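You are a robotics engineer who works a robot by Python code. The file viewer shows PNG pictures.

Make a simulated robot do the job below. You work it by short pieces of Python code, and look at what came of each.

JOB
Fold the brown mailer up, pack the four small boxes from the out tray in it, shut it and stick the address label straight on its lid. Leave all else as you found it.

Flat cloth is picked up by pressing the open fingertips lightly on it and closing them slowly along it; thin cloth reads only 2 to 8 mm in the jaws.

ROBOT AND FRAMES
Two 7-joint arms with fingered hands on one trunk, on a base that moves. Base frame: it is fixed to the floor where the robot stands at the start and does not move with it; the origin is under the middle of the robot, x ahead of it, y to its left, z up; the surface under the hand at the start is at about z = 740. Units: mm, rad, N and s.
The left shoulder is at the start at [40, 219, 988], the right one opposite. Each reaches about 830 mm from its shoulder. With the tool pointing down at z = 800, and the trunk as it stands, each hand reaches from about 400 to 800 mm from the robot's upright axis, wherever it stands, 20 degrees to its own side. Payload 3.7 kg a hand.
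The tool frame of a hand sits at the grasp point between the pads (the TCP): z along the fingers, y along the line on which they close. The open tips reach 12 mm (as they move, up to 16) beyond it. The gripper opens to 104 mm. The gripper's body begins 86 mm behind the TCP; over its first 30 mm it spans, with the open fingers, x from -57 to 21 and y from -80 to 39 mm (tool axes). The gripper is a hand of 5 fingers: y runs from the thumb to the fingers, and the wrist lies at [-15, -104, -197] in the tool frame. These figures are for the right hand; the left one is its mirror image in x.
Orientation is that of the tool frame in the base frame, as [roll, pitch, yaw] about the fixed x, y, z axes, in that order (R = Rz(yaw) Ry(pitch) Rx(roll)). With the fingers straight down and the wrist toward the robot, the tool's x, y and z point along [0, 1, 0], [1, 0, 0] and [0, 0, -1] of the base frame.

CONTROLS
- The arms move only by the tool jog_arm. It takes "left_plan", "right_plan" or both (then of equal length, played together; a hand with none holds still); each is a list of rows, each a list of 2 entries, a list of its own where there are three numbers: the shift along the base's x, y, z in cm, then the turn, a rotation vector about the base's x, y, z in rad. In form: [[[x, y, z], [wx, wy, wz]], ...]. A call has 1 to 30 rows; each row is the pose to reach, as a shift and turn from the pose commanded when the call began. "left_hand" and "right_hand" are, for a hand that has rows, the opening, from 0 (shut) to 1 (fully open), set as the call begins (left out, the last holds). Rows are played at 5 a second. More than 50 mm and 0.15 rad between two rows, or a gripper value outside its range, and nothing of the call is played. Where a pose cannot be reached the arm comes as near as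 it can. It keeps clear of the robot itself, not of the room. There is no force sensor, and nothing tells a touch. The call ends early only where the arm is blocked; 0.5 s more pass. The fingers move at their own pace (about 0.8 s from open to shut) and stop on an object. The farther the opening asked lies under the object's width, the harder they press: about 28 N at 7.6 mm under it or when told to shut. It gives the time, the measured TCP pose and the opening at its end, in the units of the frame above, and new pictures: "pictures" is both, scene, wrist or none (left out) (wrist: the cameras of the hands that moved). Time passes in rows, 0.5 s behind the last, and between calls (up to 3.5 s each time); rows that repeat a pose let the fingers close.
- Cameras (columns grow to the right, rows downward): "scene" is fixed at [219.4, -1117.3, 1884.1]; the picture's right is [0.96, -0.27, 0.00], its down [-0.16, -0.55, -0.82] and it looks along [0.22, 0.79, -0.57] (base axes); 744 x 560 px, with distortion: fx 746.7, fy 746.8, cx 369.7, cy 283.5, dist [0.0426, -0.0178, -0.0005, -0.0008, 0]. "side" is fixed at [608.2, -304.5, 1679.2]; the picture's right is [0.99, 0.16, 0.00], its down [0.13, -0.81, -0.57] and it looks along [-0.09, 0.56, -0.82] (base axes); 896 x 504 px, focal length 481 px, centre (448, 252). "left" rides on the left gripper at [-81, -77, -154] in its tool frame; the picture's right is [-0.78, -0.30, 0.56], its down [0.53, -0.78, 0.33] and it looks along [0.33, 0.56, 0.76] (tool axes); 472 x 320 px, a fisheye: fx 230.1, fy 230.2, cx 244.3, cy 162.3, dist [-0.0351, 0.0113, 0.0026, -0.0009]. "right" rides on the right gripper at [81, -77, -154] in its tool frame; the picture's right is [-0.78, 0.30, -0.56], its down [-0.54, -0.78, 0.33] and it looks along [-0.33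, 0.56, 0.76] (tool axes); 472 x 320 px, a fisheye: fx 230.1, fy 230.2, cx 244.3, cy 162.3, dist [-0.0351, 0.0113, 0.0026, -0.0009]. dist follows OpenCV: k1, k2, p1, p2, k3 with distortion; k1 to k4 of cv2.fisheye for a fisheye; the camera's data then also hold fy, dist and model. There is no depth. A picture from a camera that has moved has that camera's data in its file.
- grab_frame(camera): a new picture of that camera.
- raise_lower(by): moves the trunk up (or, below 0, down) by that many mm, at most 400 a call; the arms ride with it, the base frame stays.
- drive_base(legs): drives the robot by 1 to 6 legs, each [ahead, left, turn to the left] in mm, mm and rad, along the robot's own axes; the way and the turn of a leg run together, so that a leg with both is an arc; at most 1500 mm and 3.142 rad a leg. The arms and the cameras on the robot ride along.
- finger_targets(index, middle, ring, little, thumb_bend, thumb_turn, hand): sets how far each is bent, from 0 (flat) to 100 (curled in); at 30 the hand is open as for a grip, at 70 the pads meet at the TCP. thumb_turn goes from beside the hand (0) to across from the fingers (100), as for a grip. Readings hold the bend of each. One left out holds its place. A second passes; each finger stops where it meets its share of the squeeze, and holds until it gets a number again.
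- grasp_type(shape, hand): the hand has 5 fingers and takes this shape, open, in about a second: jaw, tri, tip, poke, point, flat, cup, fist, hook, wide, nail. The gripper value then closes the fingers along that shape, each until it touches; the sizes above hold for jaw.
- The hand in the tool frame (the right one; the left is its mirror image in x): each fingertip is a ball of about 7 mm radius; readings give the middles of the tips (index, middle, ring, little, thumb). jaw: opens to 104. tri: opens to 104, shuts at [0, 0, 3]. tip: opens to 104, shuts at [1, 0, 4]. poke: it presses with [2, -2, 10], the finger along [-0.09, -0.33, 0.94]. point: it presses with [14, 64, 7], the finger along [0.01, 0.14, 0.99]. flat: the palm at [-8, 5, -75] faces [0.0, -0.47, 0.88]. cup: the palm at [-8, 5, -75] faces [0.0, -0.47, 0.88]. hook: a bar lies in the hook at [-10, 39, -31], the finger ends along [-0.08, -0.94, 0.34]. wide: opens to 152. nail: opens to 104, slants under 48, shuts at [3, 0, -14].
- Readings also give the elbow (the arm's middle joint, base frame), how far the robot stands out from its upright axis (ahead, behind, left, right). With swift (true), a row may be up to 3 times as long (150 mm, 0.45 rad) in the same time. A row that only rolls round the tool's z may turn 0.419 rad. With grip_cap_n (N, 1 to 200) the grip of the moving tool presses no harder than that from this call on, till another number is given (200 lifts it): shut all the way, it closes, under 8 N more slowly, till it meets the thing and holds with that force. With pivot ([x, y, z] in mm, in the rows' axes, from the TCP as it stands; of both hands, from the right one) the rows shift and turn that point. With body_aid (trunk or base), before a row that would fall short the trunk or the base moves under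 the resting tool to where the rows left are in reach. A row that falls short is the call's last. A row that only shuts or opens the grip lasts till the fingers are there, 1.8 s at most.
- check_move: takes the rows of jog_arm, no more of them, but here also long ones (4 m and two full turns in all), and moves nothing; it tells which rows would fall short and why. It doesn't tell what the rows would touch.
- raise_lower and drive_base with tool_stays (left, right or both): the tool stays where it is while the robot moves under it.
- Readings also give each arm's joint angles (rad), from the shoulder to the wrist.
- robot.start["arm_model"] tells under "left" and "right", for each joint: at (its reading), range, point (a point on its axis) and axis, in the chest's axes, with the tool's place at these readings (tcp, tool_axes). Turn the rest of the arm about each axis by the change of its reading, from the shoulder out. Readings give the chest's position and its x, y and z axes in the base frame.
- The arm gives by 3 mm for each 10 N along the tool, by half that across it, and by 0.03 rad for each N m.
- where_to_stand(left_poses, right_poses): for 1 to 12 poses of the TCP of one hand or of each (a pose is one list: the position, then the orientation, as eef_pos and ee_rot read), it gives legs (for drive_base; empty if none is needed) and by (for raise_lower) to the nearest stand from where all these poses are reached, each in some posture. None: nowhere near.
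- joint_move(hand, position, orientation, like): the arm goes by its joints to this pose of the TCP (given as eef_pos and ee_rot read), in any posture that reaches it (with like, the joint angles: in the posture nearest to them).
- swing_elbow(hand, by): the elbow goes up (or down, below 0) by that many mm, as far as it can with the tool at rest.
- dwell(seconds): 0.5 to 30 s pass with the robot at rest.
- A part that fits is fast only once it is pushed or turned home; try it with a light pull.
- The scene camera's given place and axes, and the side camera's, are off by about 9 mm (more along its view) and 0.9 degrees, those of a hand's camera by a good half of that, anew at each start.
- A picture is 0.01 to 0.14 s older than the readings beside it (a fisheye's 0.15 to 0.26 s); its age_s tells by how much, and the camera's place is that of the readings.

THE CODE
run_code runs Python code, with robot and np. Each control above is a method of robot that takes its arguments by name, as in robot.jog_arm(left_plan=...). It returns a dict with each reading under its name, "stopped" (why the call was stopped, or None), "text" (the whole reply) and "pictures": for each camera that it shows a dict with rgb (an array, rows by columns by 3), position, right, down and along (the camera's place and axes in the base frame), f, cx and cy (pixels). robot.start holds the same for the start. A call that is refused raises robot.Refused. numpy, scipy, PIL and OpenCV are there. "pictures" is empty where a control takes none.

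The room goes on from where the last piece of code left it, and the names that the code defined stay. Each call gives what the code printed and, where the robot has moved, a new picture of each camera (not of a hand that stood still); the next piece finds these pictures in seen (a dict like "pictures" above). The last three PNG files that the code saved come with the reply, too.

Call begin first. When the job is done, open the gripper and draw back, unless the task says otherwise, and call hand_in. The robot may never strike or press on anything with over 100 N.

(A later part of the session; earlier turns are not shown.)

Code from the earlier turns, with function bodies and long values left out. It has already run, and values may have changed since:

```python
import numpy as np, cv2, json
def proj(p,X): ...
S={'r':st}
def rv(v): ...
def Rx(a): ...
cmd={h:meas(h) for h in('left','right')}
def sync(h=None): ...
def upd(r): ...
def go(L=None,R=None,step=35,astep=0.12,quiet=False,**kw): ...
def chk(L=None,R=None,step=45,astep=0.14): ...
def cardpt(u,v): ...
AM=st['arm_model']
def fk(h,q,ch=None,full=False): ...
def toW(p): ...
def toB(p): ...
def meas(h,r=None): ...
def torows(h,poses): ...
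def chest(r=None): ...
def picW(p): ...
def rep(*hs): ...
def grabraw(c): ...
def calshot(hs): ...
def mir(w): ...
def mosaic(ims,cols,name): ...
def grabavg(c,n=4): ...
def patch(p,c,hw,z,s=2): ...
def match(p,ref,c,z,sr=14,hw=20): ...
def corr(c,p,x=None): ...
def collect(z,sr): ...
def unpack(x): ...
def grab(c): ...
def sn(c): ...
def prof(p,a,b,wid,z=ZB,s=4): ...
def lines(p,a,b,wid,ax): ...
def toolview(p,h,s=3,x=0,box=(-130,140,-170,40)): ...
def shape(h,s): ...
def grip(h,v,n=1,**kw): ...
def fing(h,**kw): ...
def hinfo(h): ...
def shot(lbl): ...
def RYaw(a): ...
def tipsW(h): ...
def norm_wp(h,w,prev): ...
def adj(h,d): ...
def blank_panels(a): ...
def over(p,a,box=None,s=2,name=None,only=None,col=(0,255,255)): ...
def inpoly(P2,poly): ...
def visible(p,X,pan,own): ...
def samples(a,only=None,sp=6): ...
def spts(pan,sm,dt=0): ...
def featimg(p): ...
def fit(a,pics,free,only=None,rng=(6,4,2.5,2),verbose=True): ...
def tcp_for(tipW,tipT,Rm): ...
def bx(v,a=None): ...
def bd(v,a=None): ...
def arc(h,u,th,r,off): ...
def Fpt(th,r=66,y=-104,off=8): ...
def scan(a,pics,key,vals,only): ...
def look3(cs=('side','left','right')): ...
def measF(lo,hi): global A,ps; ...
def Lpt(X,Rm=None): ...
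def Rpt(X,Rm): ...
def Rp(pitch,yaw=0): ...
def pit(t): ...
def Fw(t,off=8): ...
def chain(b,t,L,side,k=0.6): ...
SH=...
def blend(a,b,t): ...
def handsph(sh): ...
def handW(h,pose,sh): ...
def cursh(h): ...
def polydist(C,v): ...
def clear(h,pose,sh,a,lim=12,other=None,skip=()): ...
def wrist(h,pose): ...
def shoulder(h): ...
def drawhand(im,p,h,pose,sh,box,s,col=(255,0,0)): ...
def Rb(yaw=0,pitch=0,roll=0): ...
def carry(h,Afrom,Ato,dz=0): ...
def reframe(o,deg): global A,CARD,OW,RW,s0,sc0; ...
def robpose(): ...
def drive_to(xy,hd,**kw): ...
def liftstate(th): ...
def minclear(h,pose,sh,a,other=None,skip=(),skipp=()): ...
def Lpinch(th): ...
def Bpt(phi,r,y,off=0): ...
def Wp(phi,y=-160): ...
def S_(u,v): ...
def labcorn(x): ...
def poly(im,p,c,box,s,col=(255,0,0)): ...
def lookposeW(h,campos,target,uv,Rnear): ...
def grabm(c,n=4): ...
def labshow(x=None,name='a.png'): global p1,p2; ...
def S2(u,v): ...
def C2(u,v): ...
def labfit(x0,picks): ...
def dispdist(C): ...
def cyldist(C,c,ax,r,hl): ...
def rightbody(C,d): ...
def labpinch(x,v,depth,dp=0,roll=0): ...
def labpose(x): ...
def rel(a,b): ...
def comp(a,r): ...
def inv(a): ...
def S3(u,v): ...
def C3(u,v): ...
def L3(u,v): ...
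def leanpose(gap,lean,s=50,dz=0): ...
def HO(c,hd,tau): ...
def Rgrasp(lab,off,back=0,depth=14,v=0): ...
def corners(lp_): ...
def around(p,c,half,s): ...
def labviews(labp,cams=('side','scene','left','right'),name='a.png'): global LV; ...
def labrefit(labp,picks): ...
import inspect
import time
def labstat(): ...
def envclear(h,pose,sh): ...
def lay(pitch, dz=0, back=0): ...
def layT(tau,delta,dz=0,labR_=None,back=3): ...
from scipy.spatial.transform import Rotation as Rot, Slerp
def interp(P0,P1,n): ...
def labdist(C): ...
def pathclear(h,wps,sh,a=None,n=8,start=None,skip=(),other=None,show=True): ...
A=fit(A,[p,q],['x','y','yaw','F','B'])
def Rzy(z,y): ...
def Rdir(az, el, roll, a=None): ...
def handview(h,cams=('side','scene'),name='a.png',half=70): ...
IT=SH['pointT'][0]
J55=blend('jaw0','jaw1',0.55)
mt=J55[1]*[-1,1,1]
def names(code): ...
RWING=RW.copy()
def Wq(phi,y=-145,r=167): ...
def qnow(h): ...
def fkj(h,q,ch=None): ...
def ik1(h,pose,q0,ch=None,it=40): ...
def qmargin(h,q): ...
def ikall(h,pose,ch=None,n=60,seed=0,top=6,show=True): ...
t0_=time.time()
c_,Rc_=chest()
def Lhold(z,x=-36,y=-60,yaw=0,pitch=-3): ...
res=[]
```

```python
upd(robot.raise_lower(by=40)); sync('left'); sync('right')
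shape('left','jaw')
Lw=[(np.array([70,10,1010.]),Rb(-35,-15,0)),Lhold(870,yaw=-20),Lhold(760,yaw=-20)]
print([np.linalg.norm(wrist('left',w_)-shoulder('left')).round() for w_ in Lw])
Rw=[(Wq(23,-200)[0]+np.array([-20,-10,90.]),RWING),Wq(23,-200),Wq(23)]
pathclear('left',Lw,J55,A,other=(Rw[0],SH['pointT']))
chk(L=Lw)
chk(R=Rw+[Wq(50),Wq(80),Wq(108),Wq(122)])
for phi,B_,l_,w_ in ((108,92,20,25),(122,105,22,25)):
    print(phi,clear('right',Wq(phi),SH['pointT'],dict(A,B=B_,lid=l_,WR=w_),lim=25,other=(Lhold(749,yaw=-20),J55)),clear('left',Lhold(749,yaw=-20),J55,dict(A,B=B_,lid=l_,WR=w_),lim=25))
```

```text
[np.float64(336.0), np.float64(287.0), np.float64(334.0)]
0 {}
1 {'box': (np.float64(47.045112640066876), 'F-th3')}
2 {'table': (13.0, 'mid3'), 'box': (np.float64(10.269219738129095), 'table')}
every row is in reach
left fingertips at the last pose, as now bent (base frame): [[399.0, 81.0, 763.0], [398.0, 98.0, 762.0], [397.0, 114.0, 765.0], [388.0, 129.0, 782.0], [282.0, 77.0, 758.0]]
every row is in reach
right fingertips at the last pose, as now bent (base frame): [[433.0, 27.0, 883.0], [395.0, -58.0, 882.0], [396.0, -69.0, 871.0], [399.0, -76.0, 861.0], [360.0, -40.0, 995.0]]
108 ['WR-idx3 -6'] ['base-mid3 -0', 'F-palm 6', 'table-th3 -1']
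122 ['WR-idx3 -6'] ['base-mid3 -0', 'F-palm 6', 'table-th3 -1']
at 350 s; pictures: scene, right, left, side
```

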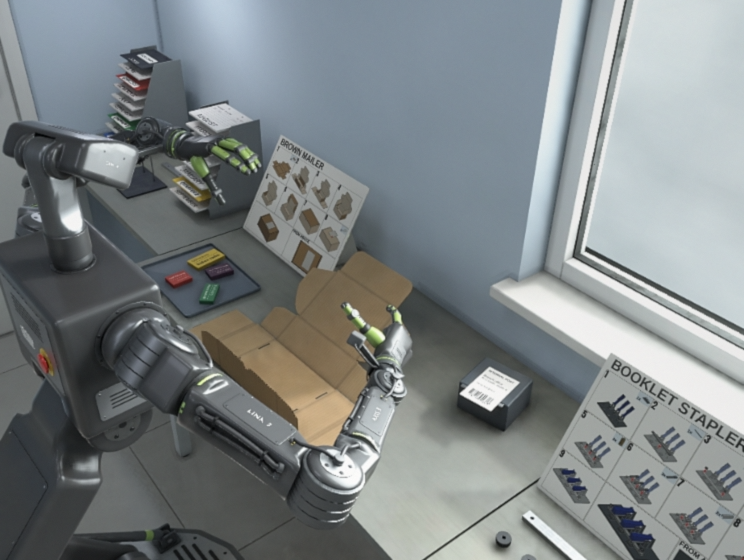

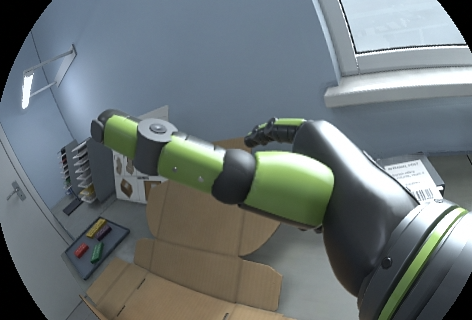

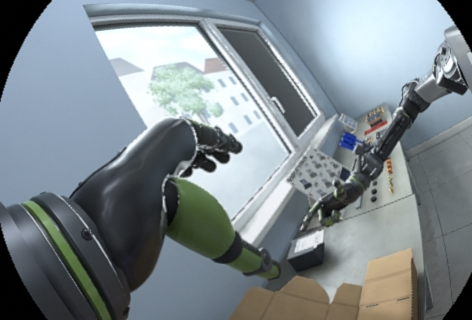

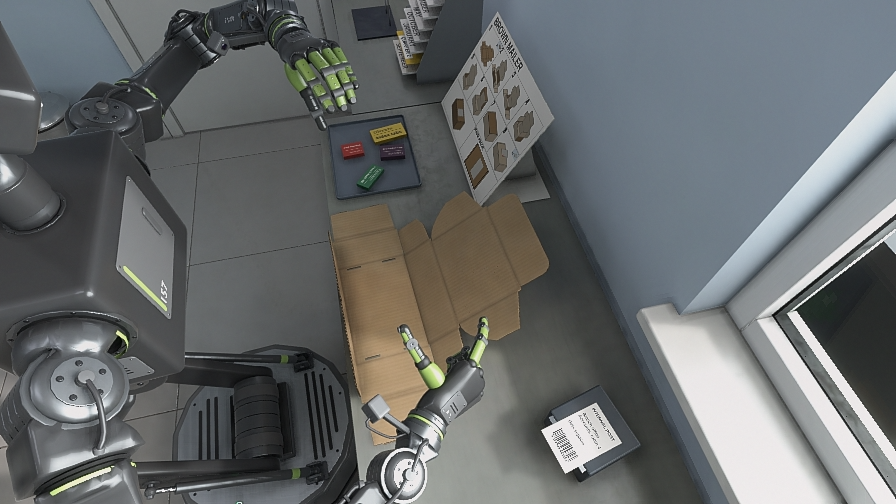

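```python
go(R=Rw[:2])
go(L=Lw[:2],lg=0.55)
go(L=Lw[2:],step=20)
hinfo('left'); hinfo('right')
p=grabm('side'); q=grabm('scene'); pr=grabm('right')
A=fit(A,[p,q],['x','y','yaw','B'])
mosaic([over(p,A,box=(300,200,600,500),s=2.4),over(pr,A,box=(80,0,400,320),s=2.25)],2,'a.png')
```

```text
right pos [ 170.56 -196.44  796.  ] err [-1.79  1.48  1.36] rerr [-0.18 -0.13 -0.22] w 134.5 q [0.92, 0.85, -1.48, 1.17, 0.1, 0.52, 2.38] elb [-162. -478. 1007.]
left pos [-76.61 -64.88 872.2 ] err [-0.91  0.18  0.07] rerr [0.07 0.03 0.06] w 56.6 q [1.79, 0.13, -2.06, 2.31, 0.73, -1.35, 2.07] elb [ -68.  218. 1203.]
left pos [-76.06 -62.19 761.4 ] err [-0.36  2.87 -0.73] rerr [0.08 0.26 0.  ] w 56.6 q [1.29, 0.22, -2.07, 2.13, 0.32, -1.43, 1.87] elb [ -84.  245. 1050.]
left jaw w 56.6 bend [48.0, 48.0, 48.0, 48.0, 48.0, 100.0] tips [[-6.4, 34.6, 4.4], [11.0, 35.8, 3.2], [26.8, 35.0, 1.0], [41.4, 37.3, -12.0], [-1.0, -35.6, 3.6]]
right fingers w 134.5 bend [29.0, 100.0, 100.0, 100.0, 34.0, 11.0] tips [[14.4, 62.6, -0.4], [-9.8, -7.0, -56.6], [-25.1, -9.8, -62.3], [-37.2, -10.5, -66.9], [104.9, -35.0, -67.2]]
{'x': -5.0, 'y': -4.3, 'yaw': 3.1, 'B': 33.7} n [633, 380] med 0.45
at 362 s; pictures: scene, right, left, side, a.png
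```

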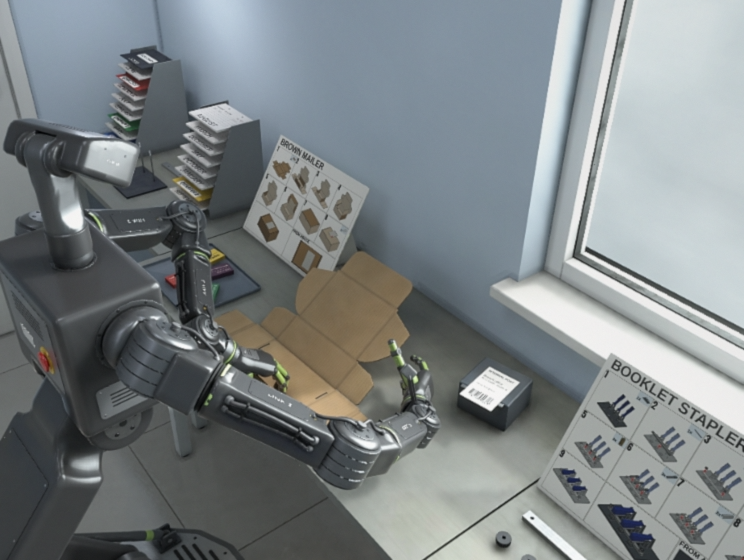

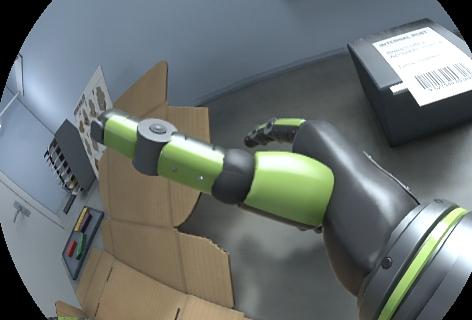

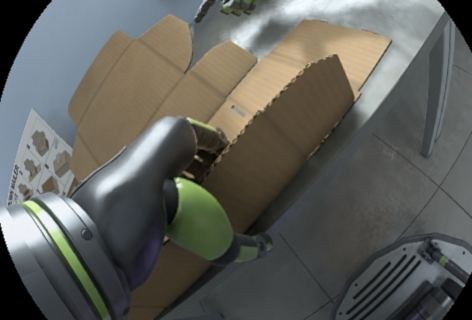

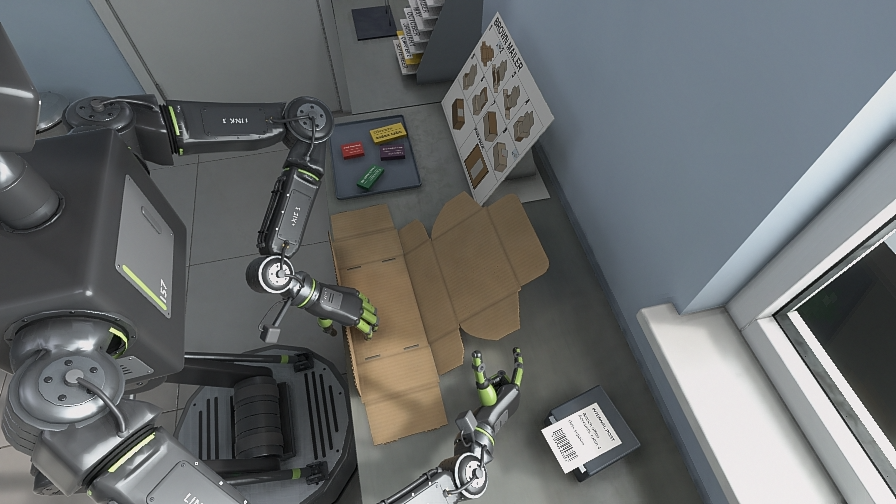

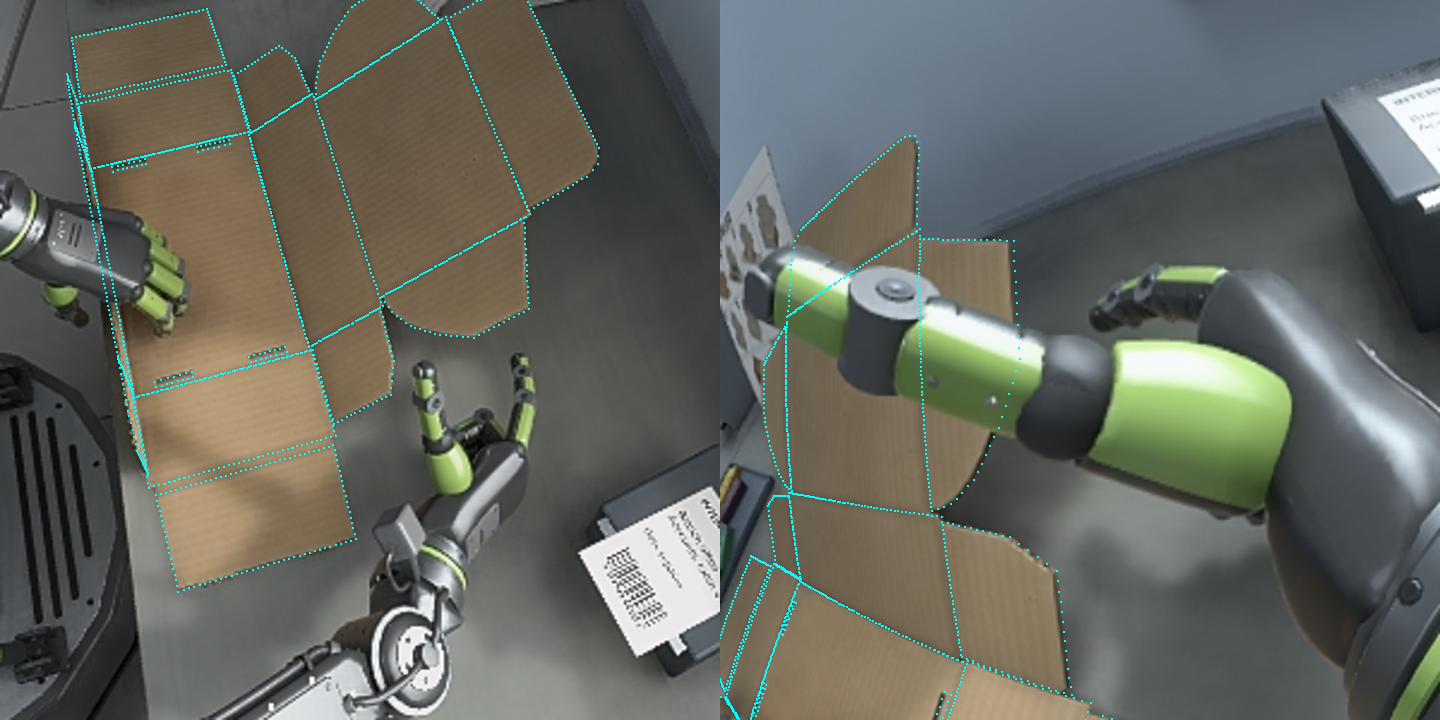

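```python
upd(robot.swing_elbow(hand='left',by=-125)); sync('left')
go(L=[Lhold(752,yaw=-20)],step=8)
go(L=[Lhold(742,yaw=-20)],step=4)
SH['pointT']=cursh('right')
go(R=[Wq(23)],step=15,quiet=True)
go(R=[Wq(p_) for p_ in (30,40,50,60,70)],step=14)
p=grabm('side'); q=grabm('scene'); pr=grabm('right')
a=dict(A,B=55,lid=18,WR=20)
a=fit(a,[p,q],['x','y','yaw','B','lid','WR'])
mosaic([over(p,a,box=(300,160,600,460),s=2.4),over(q,a,box=(180,200,460,480),s=720/280)],2,'a.png')
```

```text
left pos [-72.65 -67.36 753.7 ] err [ 2.38 -1.03 -0.43] rerr [-0.18 -0.2  -0.14] w 56.6 q [0.75, 0.34, -1.57, 2.09, 0.08, -1.53, 1.31] elb [-176.  274.  920.]
left pos [-71.31 -67.79 751.8 ] err [ 3.72 -1.46  7.67] rerr [-0.76 -1.52  0.15] w 55.5 q [0.74, 0.35, -1.58, 2.09, 0.04, -1.51, 1.32] elb [-174.  277.  918.]
right pos [  71.55 -148.14  887.6 ] err [-2.28  0.67  1.28] rerr [-0.12  0.01 -0.13] w 135.0 q [0.91, 1.13, -1.43, 1.87, 0.12, 0.1, 2.39] elb [-213. -532. 1054.]
{'x': -6.5, 'y': -4.0, 'yaw': 3.4, 'B': 67.5, 'lid': 5.4, 'WR': 12.7} n [601, 337] med 0.49
at 370 s; pictures: scene, right, left, side, a.png
```

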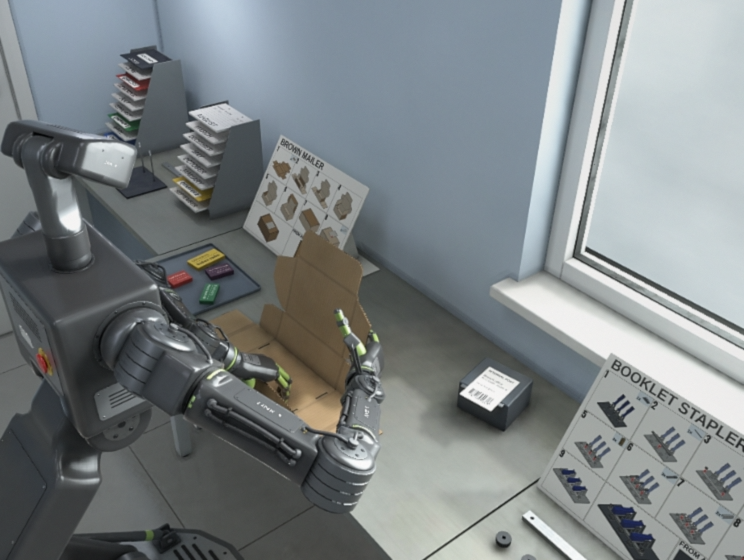

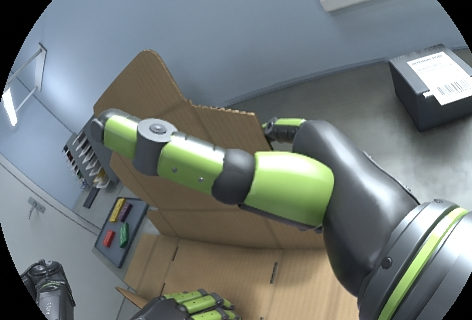

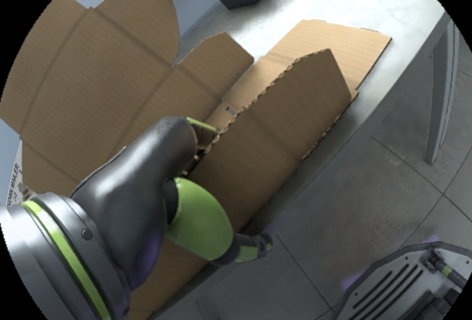

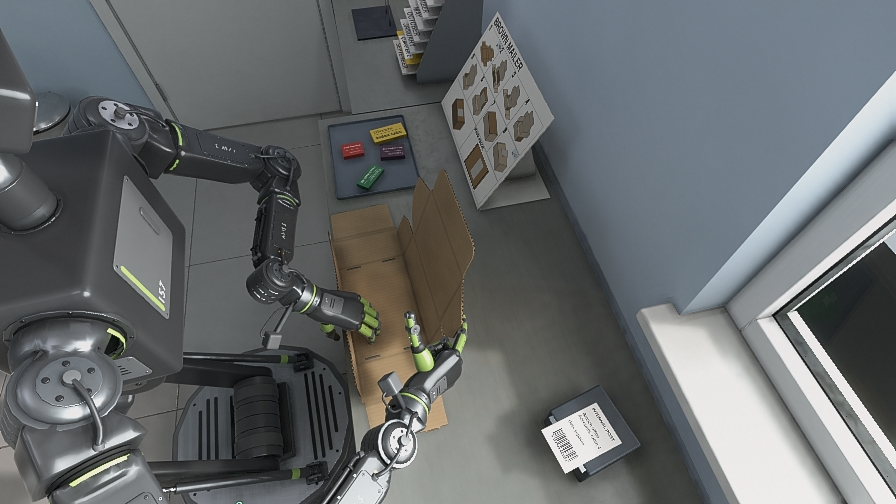

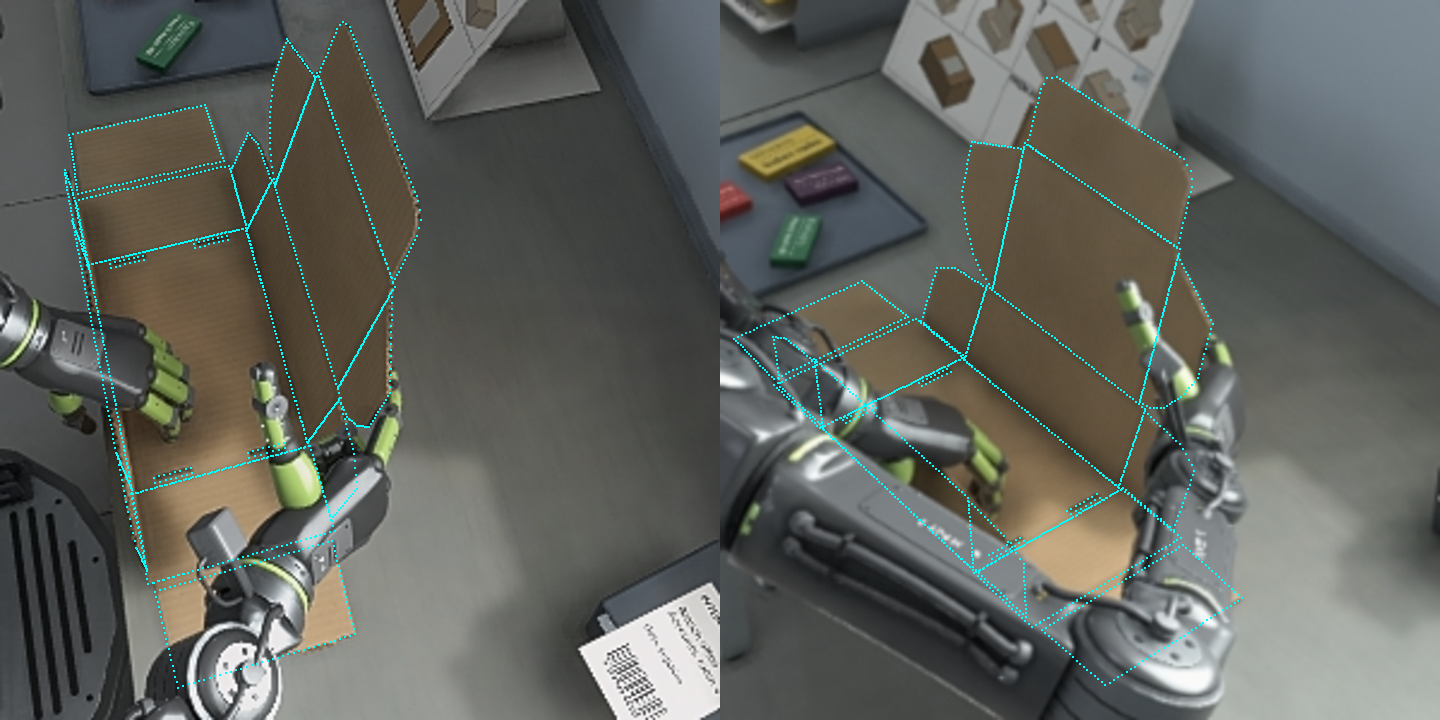

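```python
go(R=[Wq(p_) for p_ in (80,90,100,106)],step=14)
p=grabm('side'); q=grabm('scene')
a=dict(a,B=100,lid=9,WR=18)
a=fit(a,[p,q],['x','y','yaw','B','lid','WR'])
mosaic([over(p,a,box=(230,130,530,430),s=2.4),over(q,a,box=(150,190,430,470),s=720/280)],2,'a.png')
for phi,B_,l_ in ((120,112,11),(130,121,12),(138,129,13),(143,134,13)):
    aa=dict(a,B=B_,lid=l_)
    print(phi,clear('right',Wq(phi),SH['pointT'],aa,lim=25,other=(meas('left'),J55)),clear('left',meas('left'),J55,aa,lim=25),np.linalg.norm(wrist('right',Wq(phi))-shoulder('right')).round())
```

```text
right pos [ -31.03 -156.24  891.3 ] err [-1.87 -1.76  1.38] rerr [-0.18 -0.09 -0.28] w 135.4 q [0.21, 1.29, -0.85, 2.2, 0.12, 0.01, 2.21] elb [-302. -560. 1047.]
{'x': -6.8, 'y': -4.6, 'yaw': 3.6, 'B': 92.1, 'lid': 19.0, 'WR': 18.8} n [511, 384] med 0.57
120 ['WR-idx3 -1'] ['base-mid3 1', 'F-palm 6', 'table-th3 -2'] 302.0
130 ['WR-idx3 -3'] ['base-mid3 1', 'F-palm 6', 'lid-lit1 21', 'T-wrist 21', 'table-th3 -2'] 300.0
138 ['FER-ring1 20', 'WR-idx3 -1'] ['base-mid3 1', 'F-palm 6', 'lid-lit1 -1', 'T-wrist -19', 'WR-idx1 23', 'table-th3 -2'] 304.0
143 ['FER-ring1 19', 'WR-idx3 -1'] ['base-mid3 1', 'F-palm 6', 'lid-palm -13', 'T-wrist -25', 'WR-idx1 17', 'table-th3 -2'] 309.0
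at 373 s; pictures: scene, right, side, a.png
```

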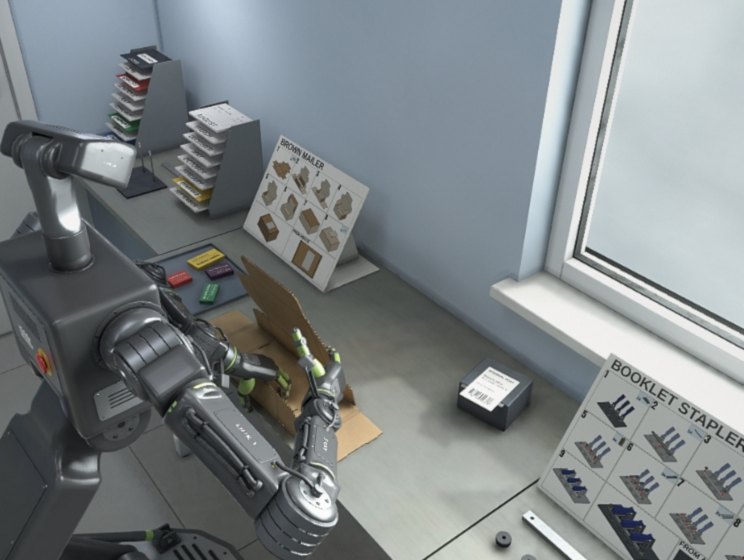

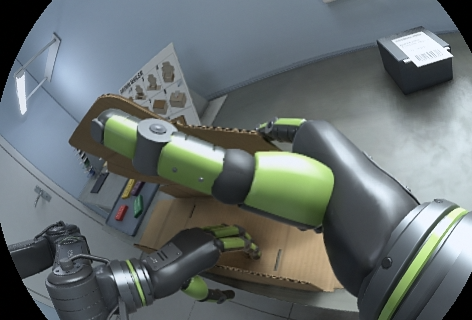

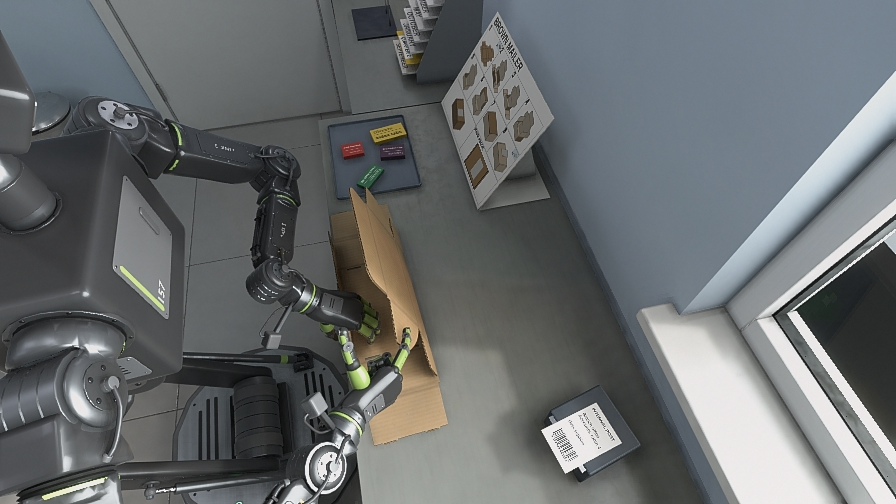

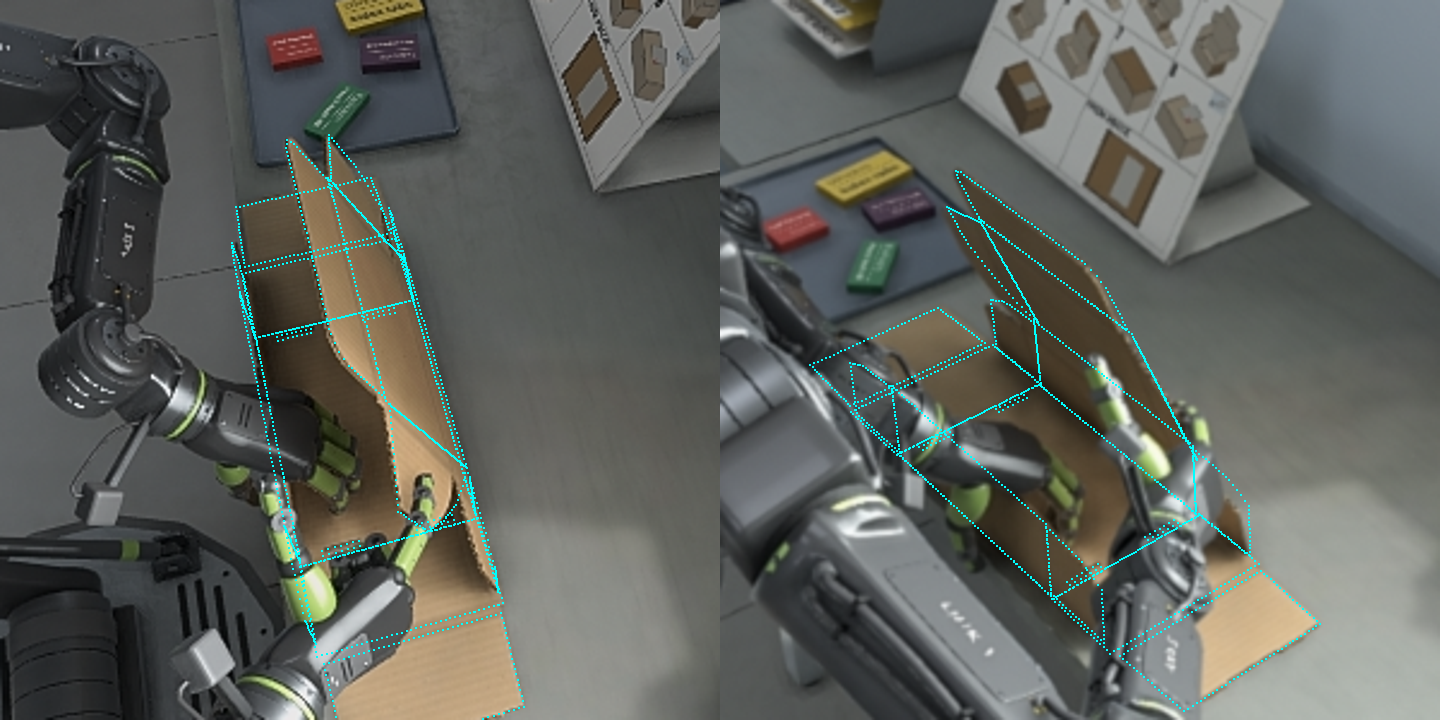

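```python
print(list(blank_panels(a).keys()))
def state(a,free,only=None,cams=('side','scene'),show=True,boxes=None,**kw):
    pics=[grabm(c) for c in cams]
    if free: a=fit(a,pics,free,only=only,**kw)
    if show: showstate(a,pics,cams)
    return a,pics
def showstate(a,pics,cams,ctr=None,half=None,name='a.png',only=None):
    ims_=[]
    ctr=bx([0,0,90],a) if ctr is None else ctr
    for p_,c in zip(pics,cams):
        hf={'side':140,'scene':130}.get(c,160) if half is None else half
        if c in('left','right'): b=(76,0,396,320);hf=160
        else:
            u=proj(p_,np.array([ctr]))[0]; b=(int(u[0]-hf),int(u[1]-hf),int(u[0]+hf),int(u[1]+hf))
        ims_.append(over(p_,a,box=b,s=360/hf,only=only))
    mosaic(ims_,2,name)
for B0 in (97,100):
    a2=fit(dict(a,B=B0,lid=110-B0),[p,q],['B','lid','WR'],rng=(3,2,1.5))
showstate(a2,[p,q],('side','scene'))
```

```text
['base', 'F', 'B', 'lid', 'T', 'FEL', 'BEL', 'WL', 'SL', 'PL', 'IL', 'FER', 'BER', 'WR', 'SR', 'PR', 'IR', 'slot0', 'slot1', 'slot2', 'slot3']
{'B': 101.1, 'lid': 6.8, 'WR': 11.4} n [353, 377] med 0.45
{'B': 101.7, 'lid': 6.0, 'WR': -47.4} n [330, 368] med 0.45
at 373 s; pictures: a.png
```

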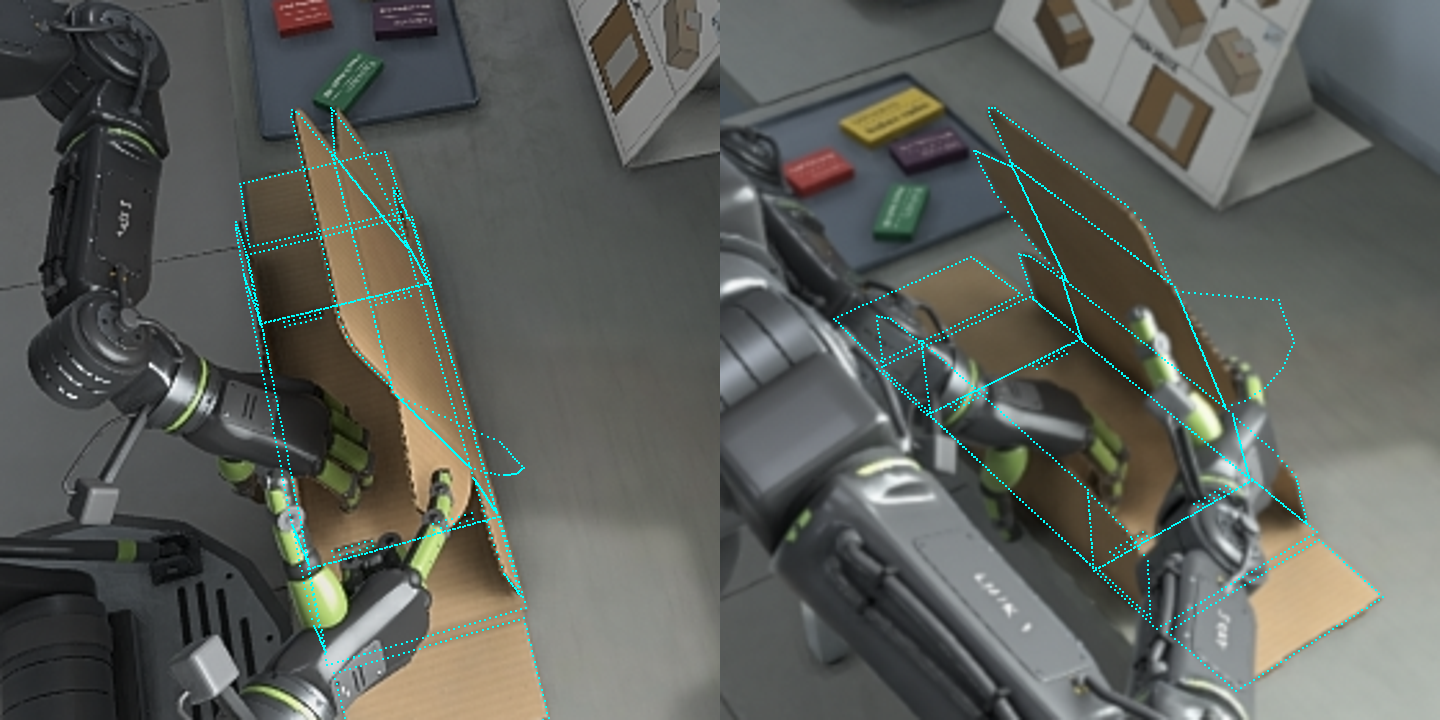

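```python
a=dict(a,B=101.1,lid=6.8,WR=12)
def lean(h,tipT,dR,pose=None):
    p_,R_=cmd[h] if pose is None else pose
    t=p_+R_@tipT
    return (t-dR@R_@tipT,dR@R_)
yb=bd([0,1,0]); xb=bd([1,0,0])
for dp in (0,4,7,10):
    for dr in (0,8):
        dR=rv(-np.radians(dr)*xb)@rv(-np.radians(dp)*yb)
        P_=lean('left',mt,dR,meas('left'))
        print(dp,dr,wrist('left',P_).round(),clear('left',P_,cursh('left'),dict(a,B=134,lid=7),lim=20))
```

```text
0 0 [-184.  -20.  939.] ['base-mid3 0', 'F-palm 6', 'lid-lit1 -6', 'T-wrist -22', 'WR-idx1 20', 'table-th3 -3']
0 8 [-186.    6.  929.] ['base-mid3 0', 'F-palm 5', 'lid-lit1 -2', 'T-wrist -21', 'table-th3 -5']
4 0 [-197.  -21.  928.] ['base-idx3 0', 'F-palm 2', 'lid-lit1 -2', 'T-wrist -8', 'table-th3 -8']
4 8 [-198.    4.  919.] ['base-mid3 0', 'F-palm 1', 'lid-lit1 3', 'T-wrist -5', 'table-th3 -10']
7 0 [-206.  -21.  920.] ['base-idx3 -0', 'F-palm -0', 'lid-lit1 1', 'T-wrist 3', 'table-th3 -11']
7 8 [-207.    2.  910.] ['base-mid3 0', 'F-palm -2', 'lid-lit1 6', 'T-wrist 7', 'table-th3 -13']
10 0 [-215.  -21.  911.] ['base-idx3 -0', 'F-palm -5', 'lid-lit1 5', 'T-wrist 14', 'table-th3 -15']
10 8 [-216.    0.  901.] ['base-mid3 0', 'F-palm -5', 'lid-lit1 9', 'T-wrist 19', 'table-th3 -17']
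at 373 s; pictures: none, as the robot has not moved
```

```python
dR=rv(-np.radians(4)*xb)@rv(-np.radians(9)*yb)
P_=lean('left',mt,dR); P_=(P_[0]+np.array([0,0,1.5]),P_[1])
print(tipsW('left'), 'thumb after',P_[0]+P_[1]@np.array([-1,-35.6,3.6]))
go(L=[P_],astep=0.04)
go(R=[Wq(p_) for p_ in (114,122,130)],step=12)
a,pics=state(dict(a,B=124.5,lid=7.5,WR=13),['x','y','yaw','B','lid'],rng=(3,2,1.5))
```

```text
[[ -40.8   -83.79  749.72]
 [ -35.56  -67.41  749.48]
 [ -32.53  -52.45  752.91]
 [ -27.18  -38.84  766.08]
 [-108.96  -57.46  744.88]] thumb after [-107.72  -57.99  728.24]
left pos [-73.5  -67.87 746.  ] err [ 1.39 -1.28  6.36] rerr [-0.09 -1.34 -0.27] w 60.4 q [0.67, 0.38, -1.66, 2.09, -0.24, -1.46, 1.4] elb [-195.  281.  906.]
right pos [ -91.29 -158.98  856.8 ] err [-0.91 -1.13 -0.52] rerr [-0.07 -0.21 -0.26] w 135.0 q [-0.38, 1.21, -0.43, 2.26, 0.04, 0.05, 2.06] elb [-367. -556. 1024.]
{'x': -4.9, 'y': -3.7, 'yaw': 2.9, 'B': 123.3, 'lid': 10.5} n [399, 391] med 0.39
at 376 s; pictures: scene, right, left, side, a.png
```

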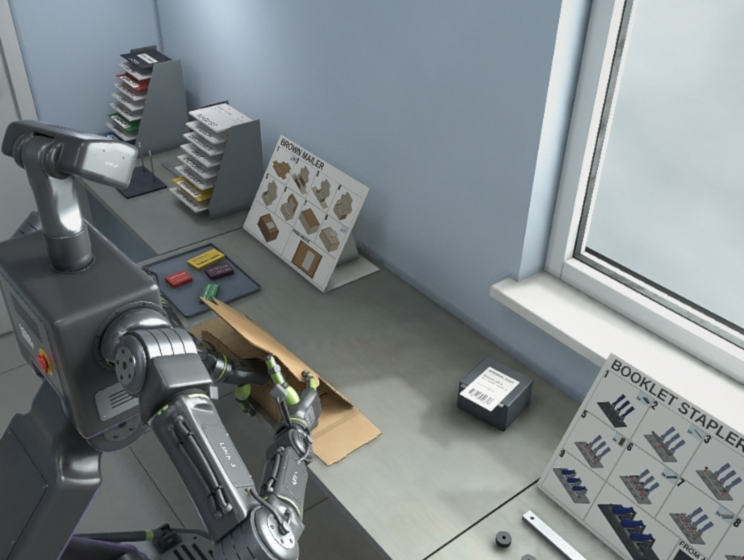

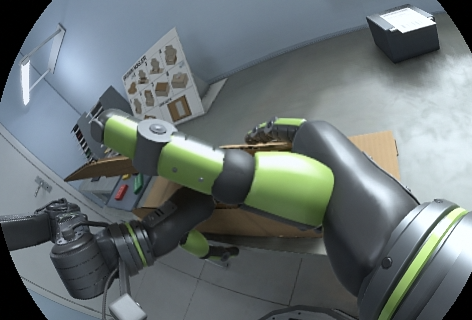

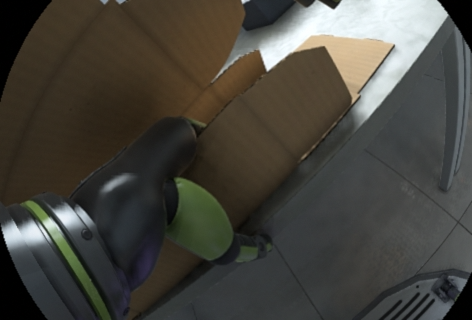

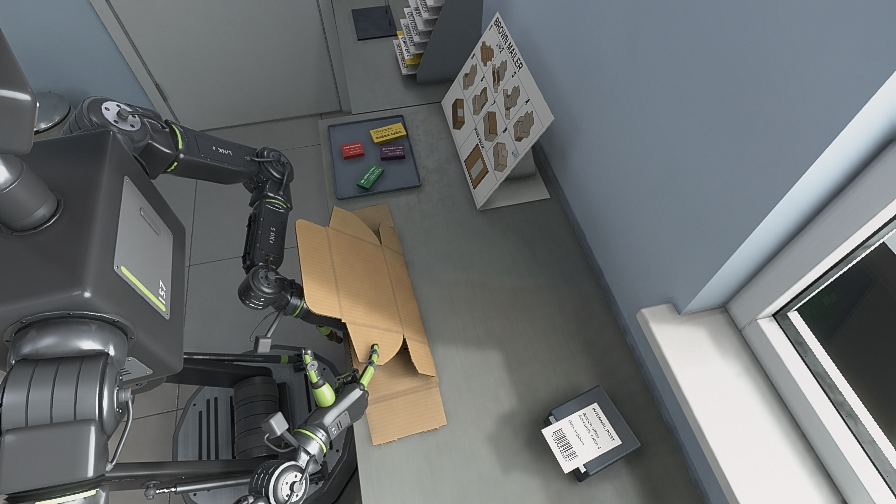

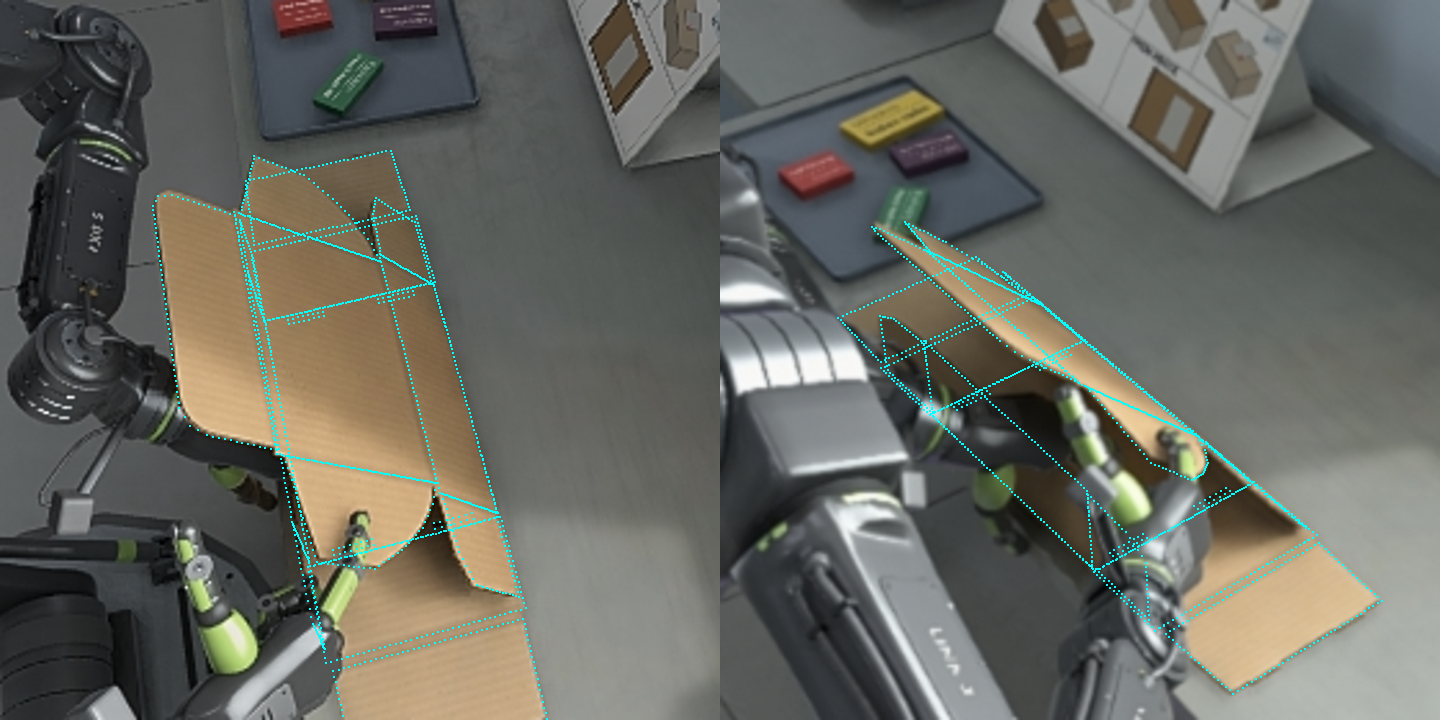

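```python
for r_ in (167,150,135):
    for phi,B_,l_ in ((135,129,10),(139.5,133.5,10)):
        aa=dict(a,B=B_,lid=l_)
        ph=phi-(167-r_)*0.05
        print(r_,phi,clear('right',Wq(ph,r=r_,y=-140),cursh('right'),aa,lim=25,other=(meas('left'),cursh('left'))),clear('left',meas('left'),cursh('left'),aa,lim=15))
print(qnow('right'),qmargin('right',qnow('right')))
```

```text
167 135 ['FER-ring1 21', 'WR-idx3 -1'] ['base-idx3 1', 'F-palm -1', 'lid-lit1 13', 'table-th3 -14']
167 139.5 ['FER-ring1 18', 'WR-idx3 -1'] ['base-idx3 1', 'F-palm -1', 'lid-lit1 1', 'T-wrist 3', 'table-th3 -14']
150 135 ['FER-ring1 11', 'WR-idx3 -0'] ['base-idx3 1', 'F-palm -1', 'lid-lit1 13', 'table-th3 -14']
150 139.5 ['FER-ring1 3', 'WR-idx3 -0'] ['base-idx3 1', 'F-palm -1', 'lid-lit1 1', 'T-wrist 3', 'table-th3 -14']
135 135 ['FER-ring2 7', 'WR-idx3 0'] ['base-idx3 1', 'F-palm -1', 'lid-lit1 13', 'table-th3 -14']
135 139.5 ['FER-ring2 -2', 'WR-idx3 0'] ['base-idx3 1', 'F-palm -1', 'lid-lit1 1', 'T-wrist 3', 'table-th3 -14']
[-0.38  1.21 -0.43  2.26  0.04  0.05  2.06] [0.77 1.36 2.14 0.25 2.82 1.96 0.94]
at 376 s; pictures: none, as the robot has not moved
```

```python
go(R=[Wq(p_) for p_ in (134,138.5)],step=8)
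a,pics=state(dict(a,B=131.5,lid=10.5),['B','lid'],rng=(3,2,1.5),show=False)
go(R=[Wq(p_) for p_ in (130,120,110,100,90,78)],step=18)
a,pics=state(dict(a,B=87,lid=2,WR=2),['x','y','yaw','B','lid'],rng=(5,3,2,1.5),cams=('side','scene','right','left'))
```

```text
right pos [-108.65 -158.94  841.2 ] err [-0.57 -0.12  1.15] rerr [-0.19 -0.31 -0.36] w 134.9 q [-0.48, 1.16, -0.39, 2.24, 0.02, 0.08, 2.01] elb [-384. -549. 1017.]
{'B': 134.1, 'lid': 7.1} n [396, 380] med 0.39
right pos [  51.65 -151.18  893.9 ] err [ 0.18 -1.13  1.16] rerr [-0.06 -0.02 -0.18] w 134.9 q [0.86, 1.19, -1.4, 1.96, 0.23, 0.07, 2.26] elb [-230. -543. 1057.]
{'x': -6.8, 'y': -3.7, 'yaw': 2.7, 'B': 87.4, 'lid': 1.0} n [476, 375, 238, 183] med 0.51
at 380 s; pictures: scene, right, side, a.png
```

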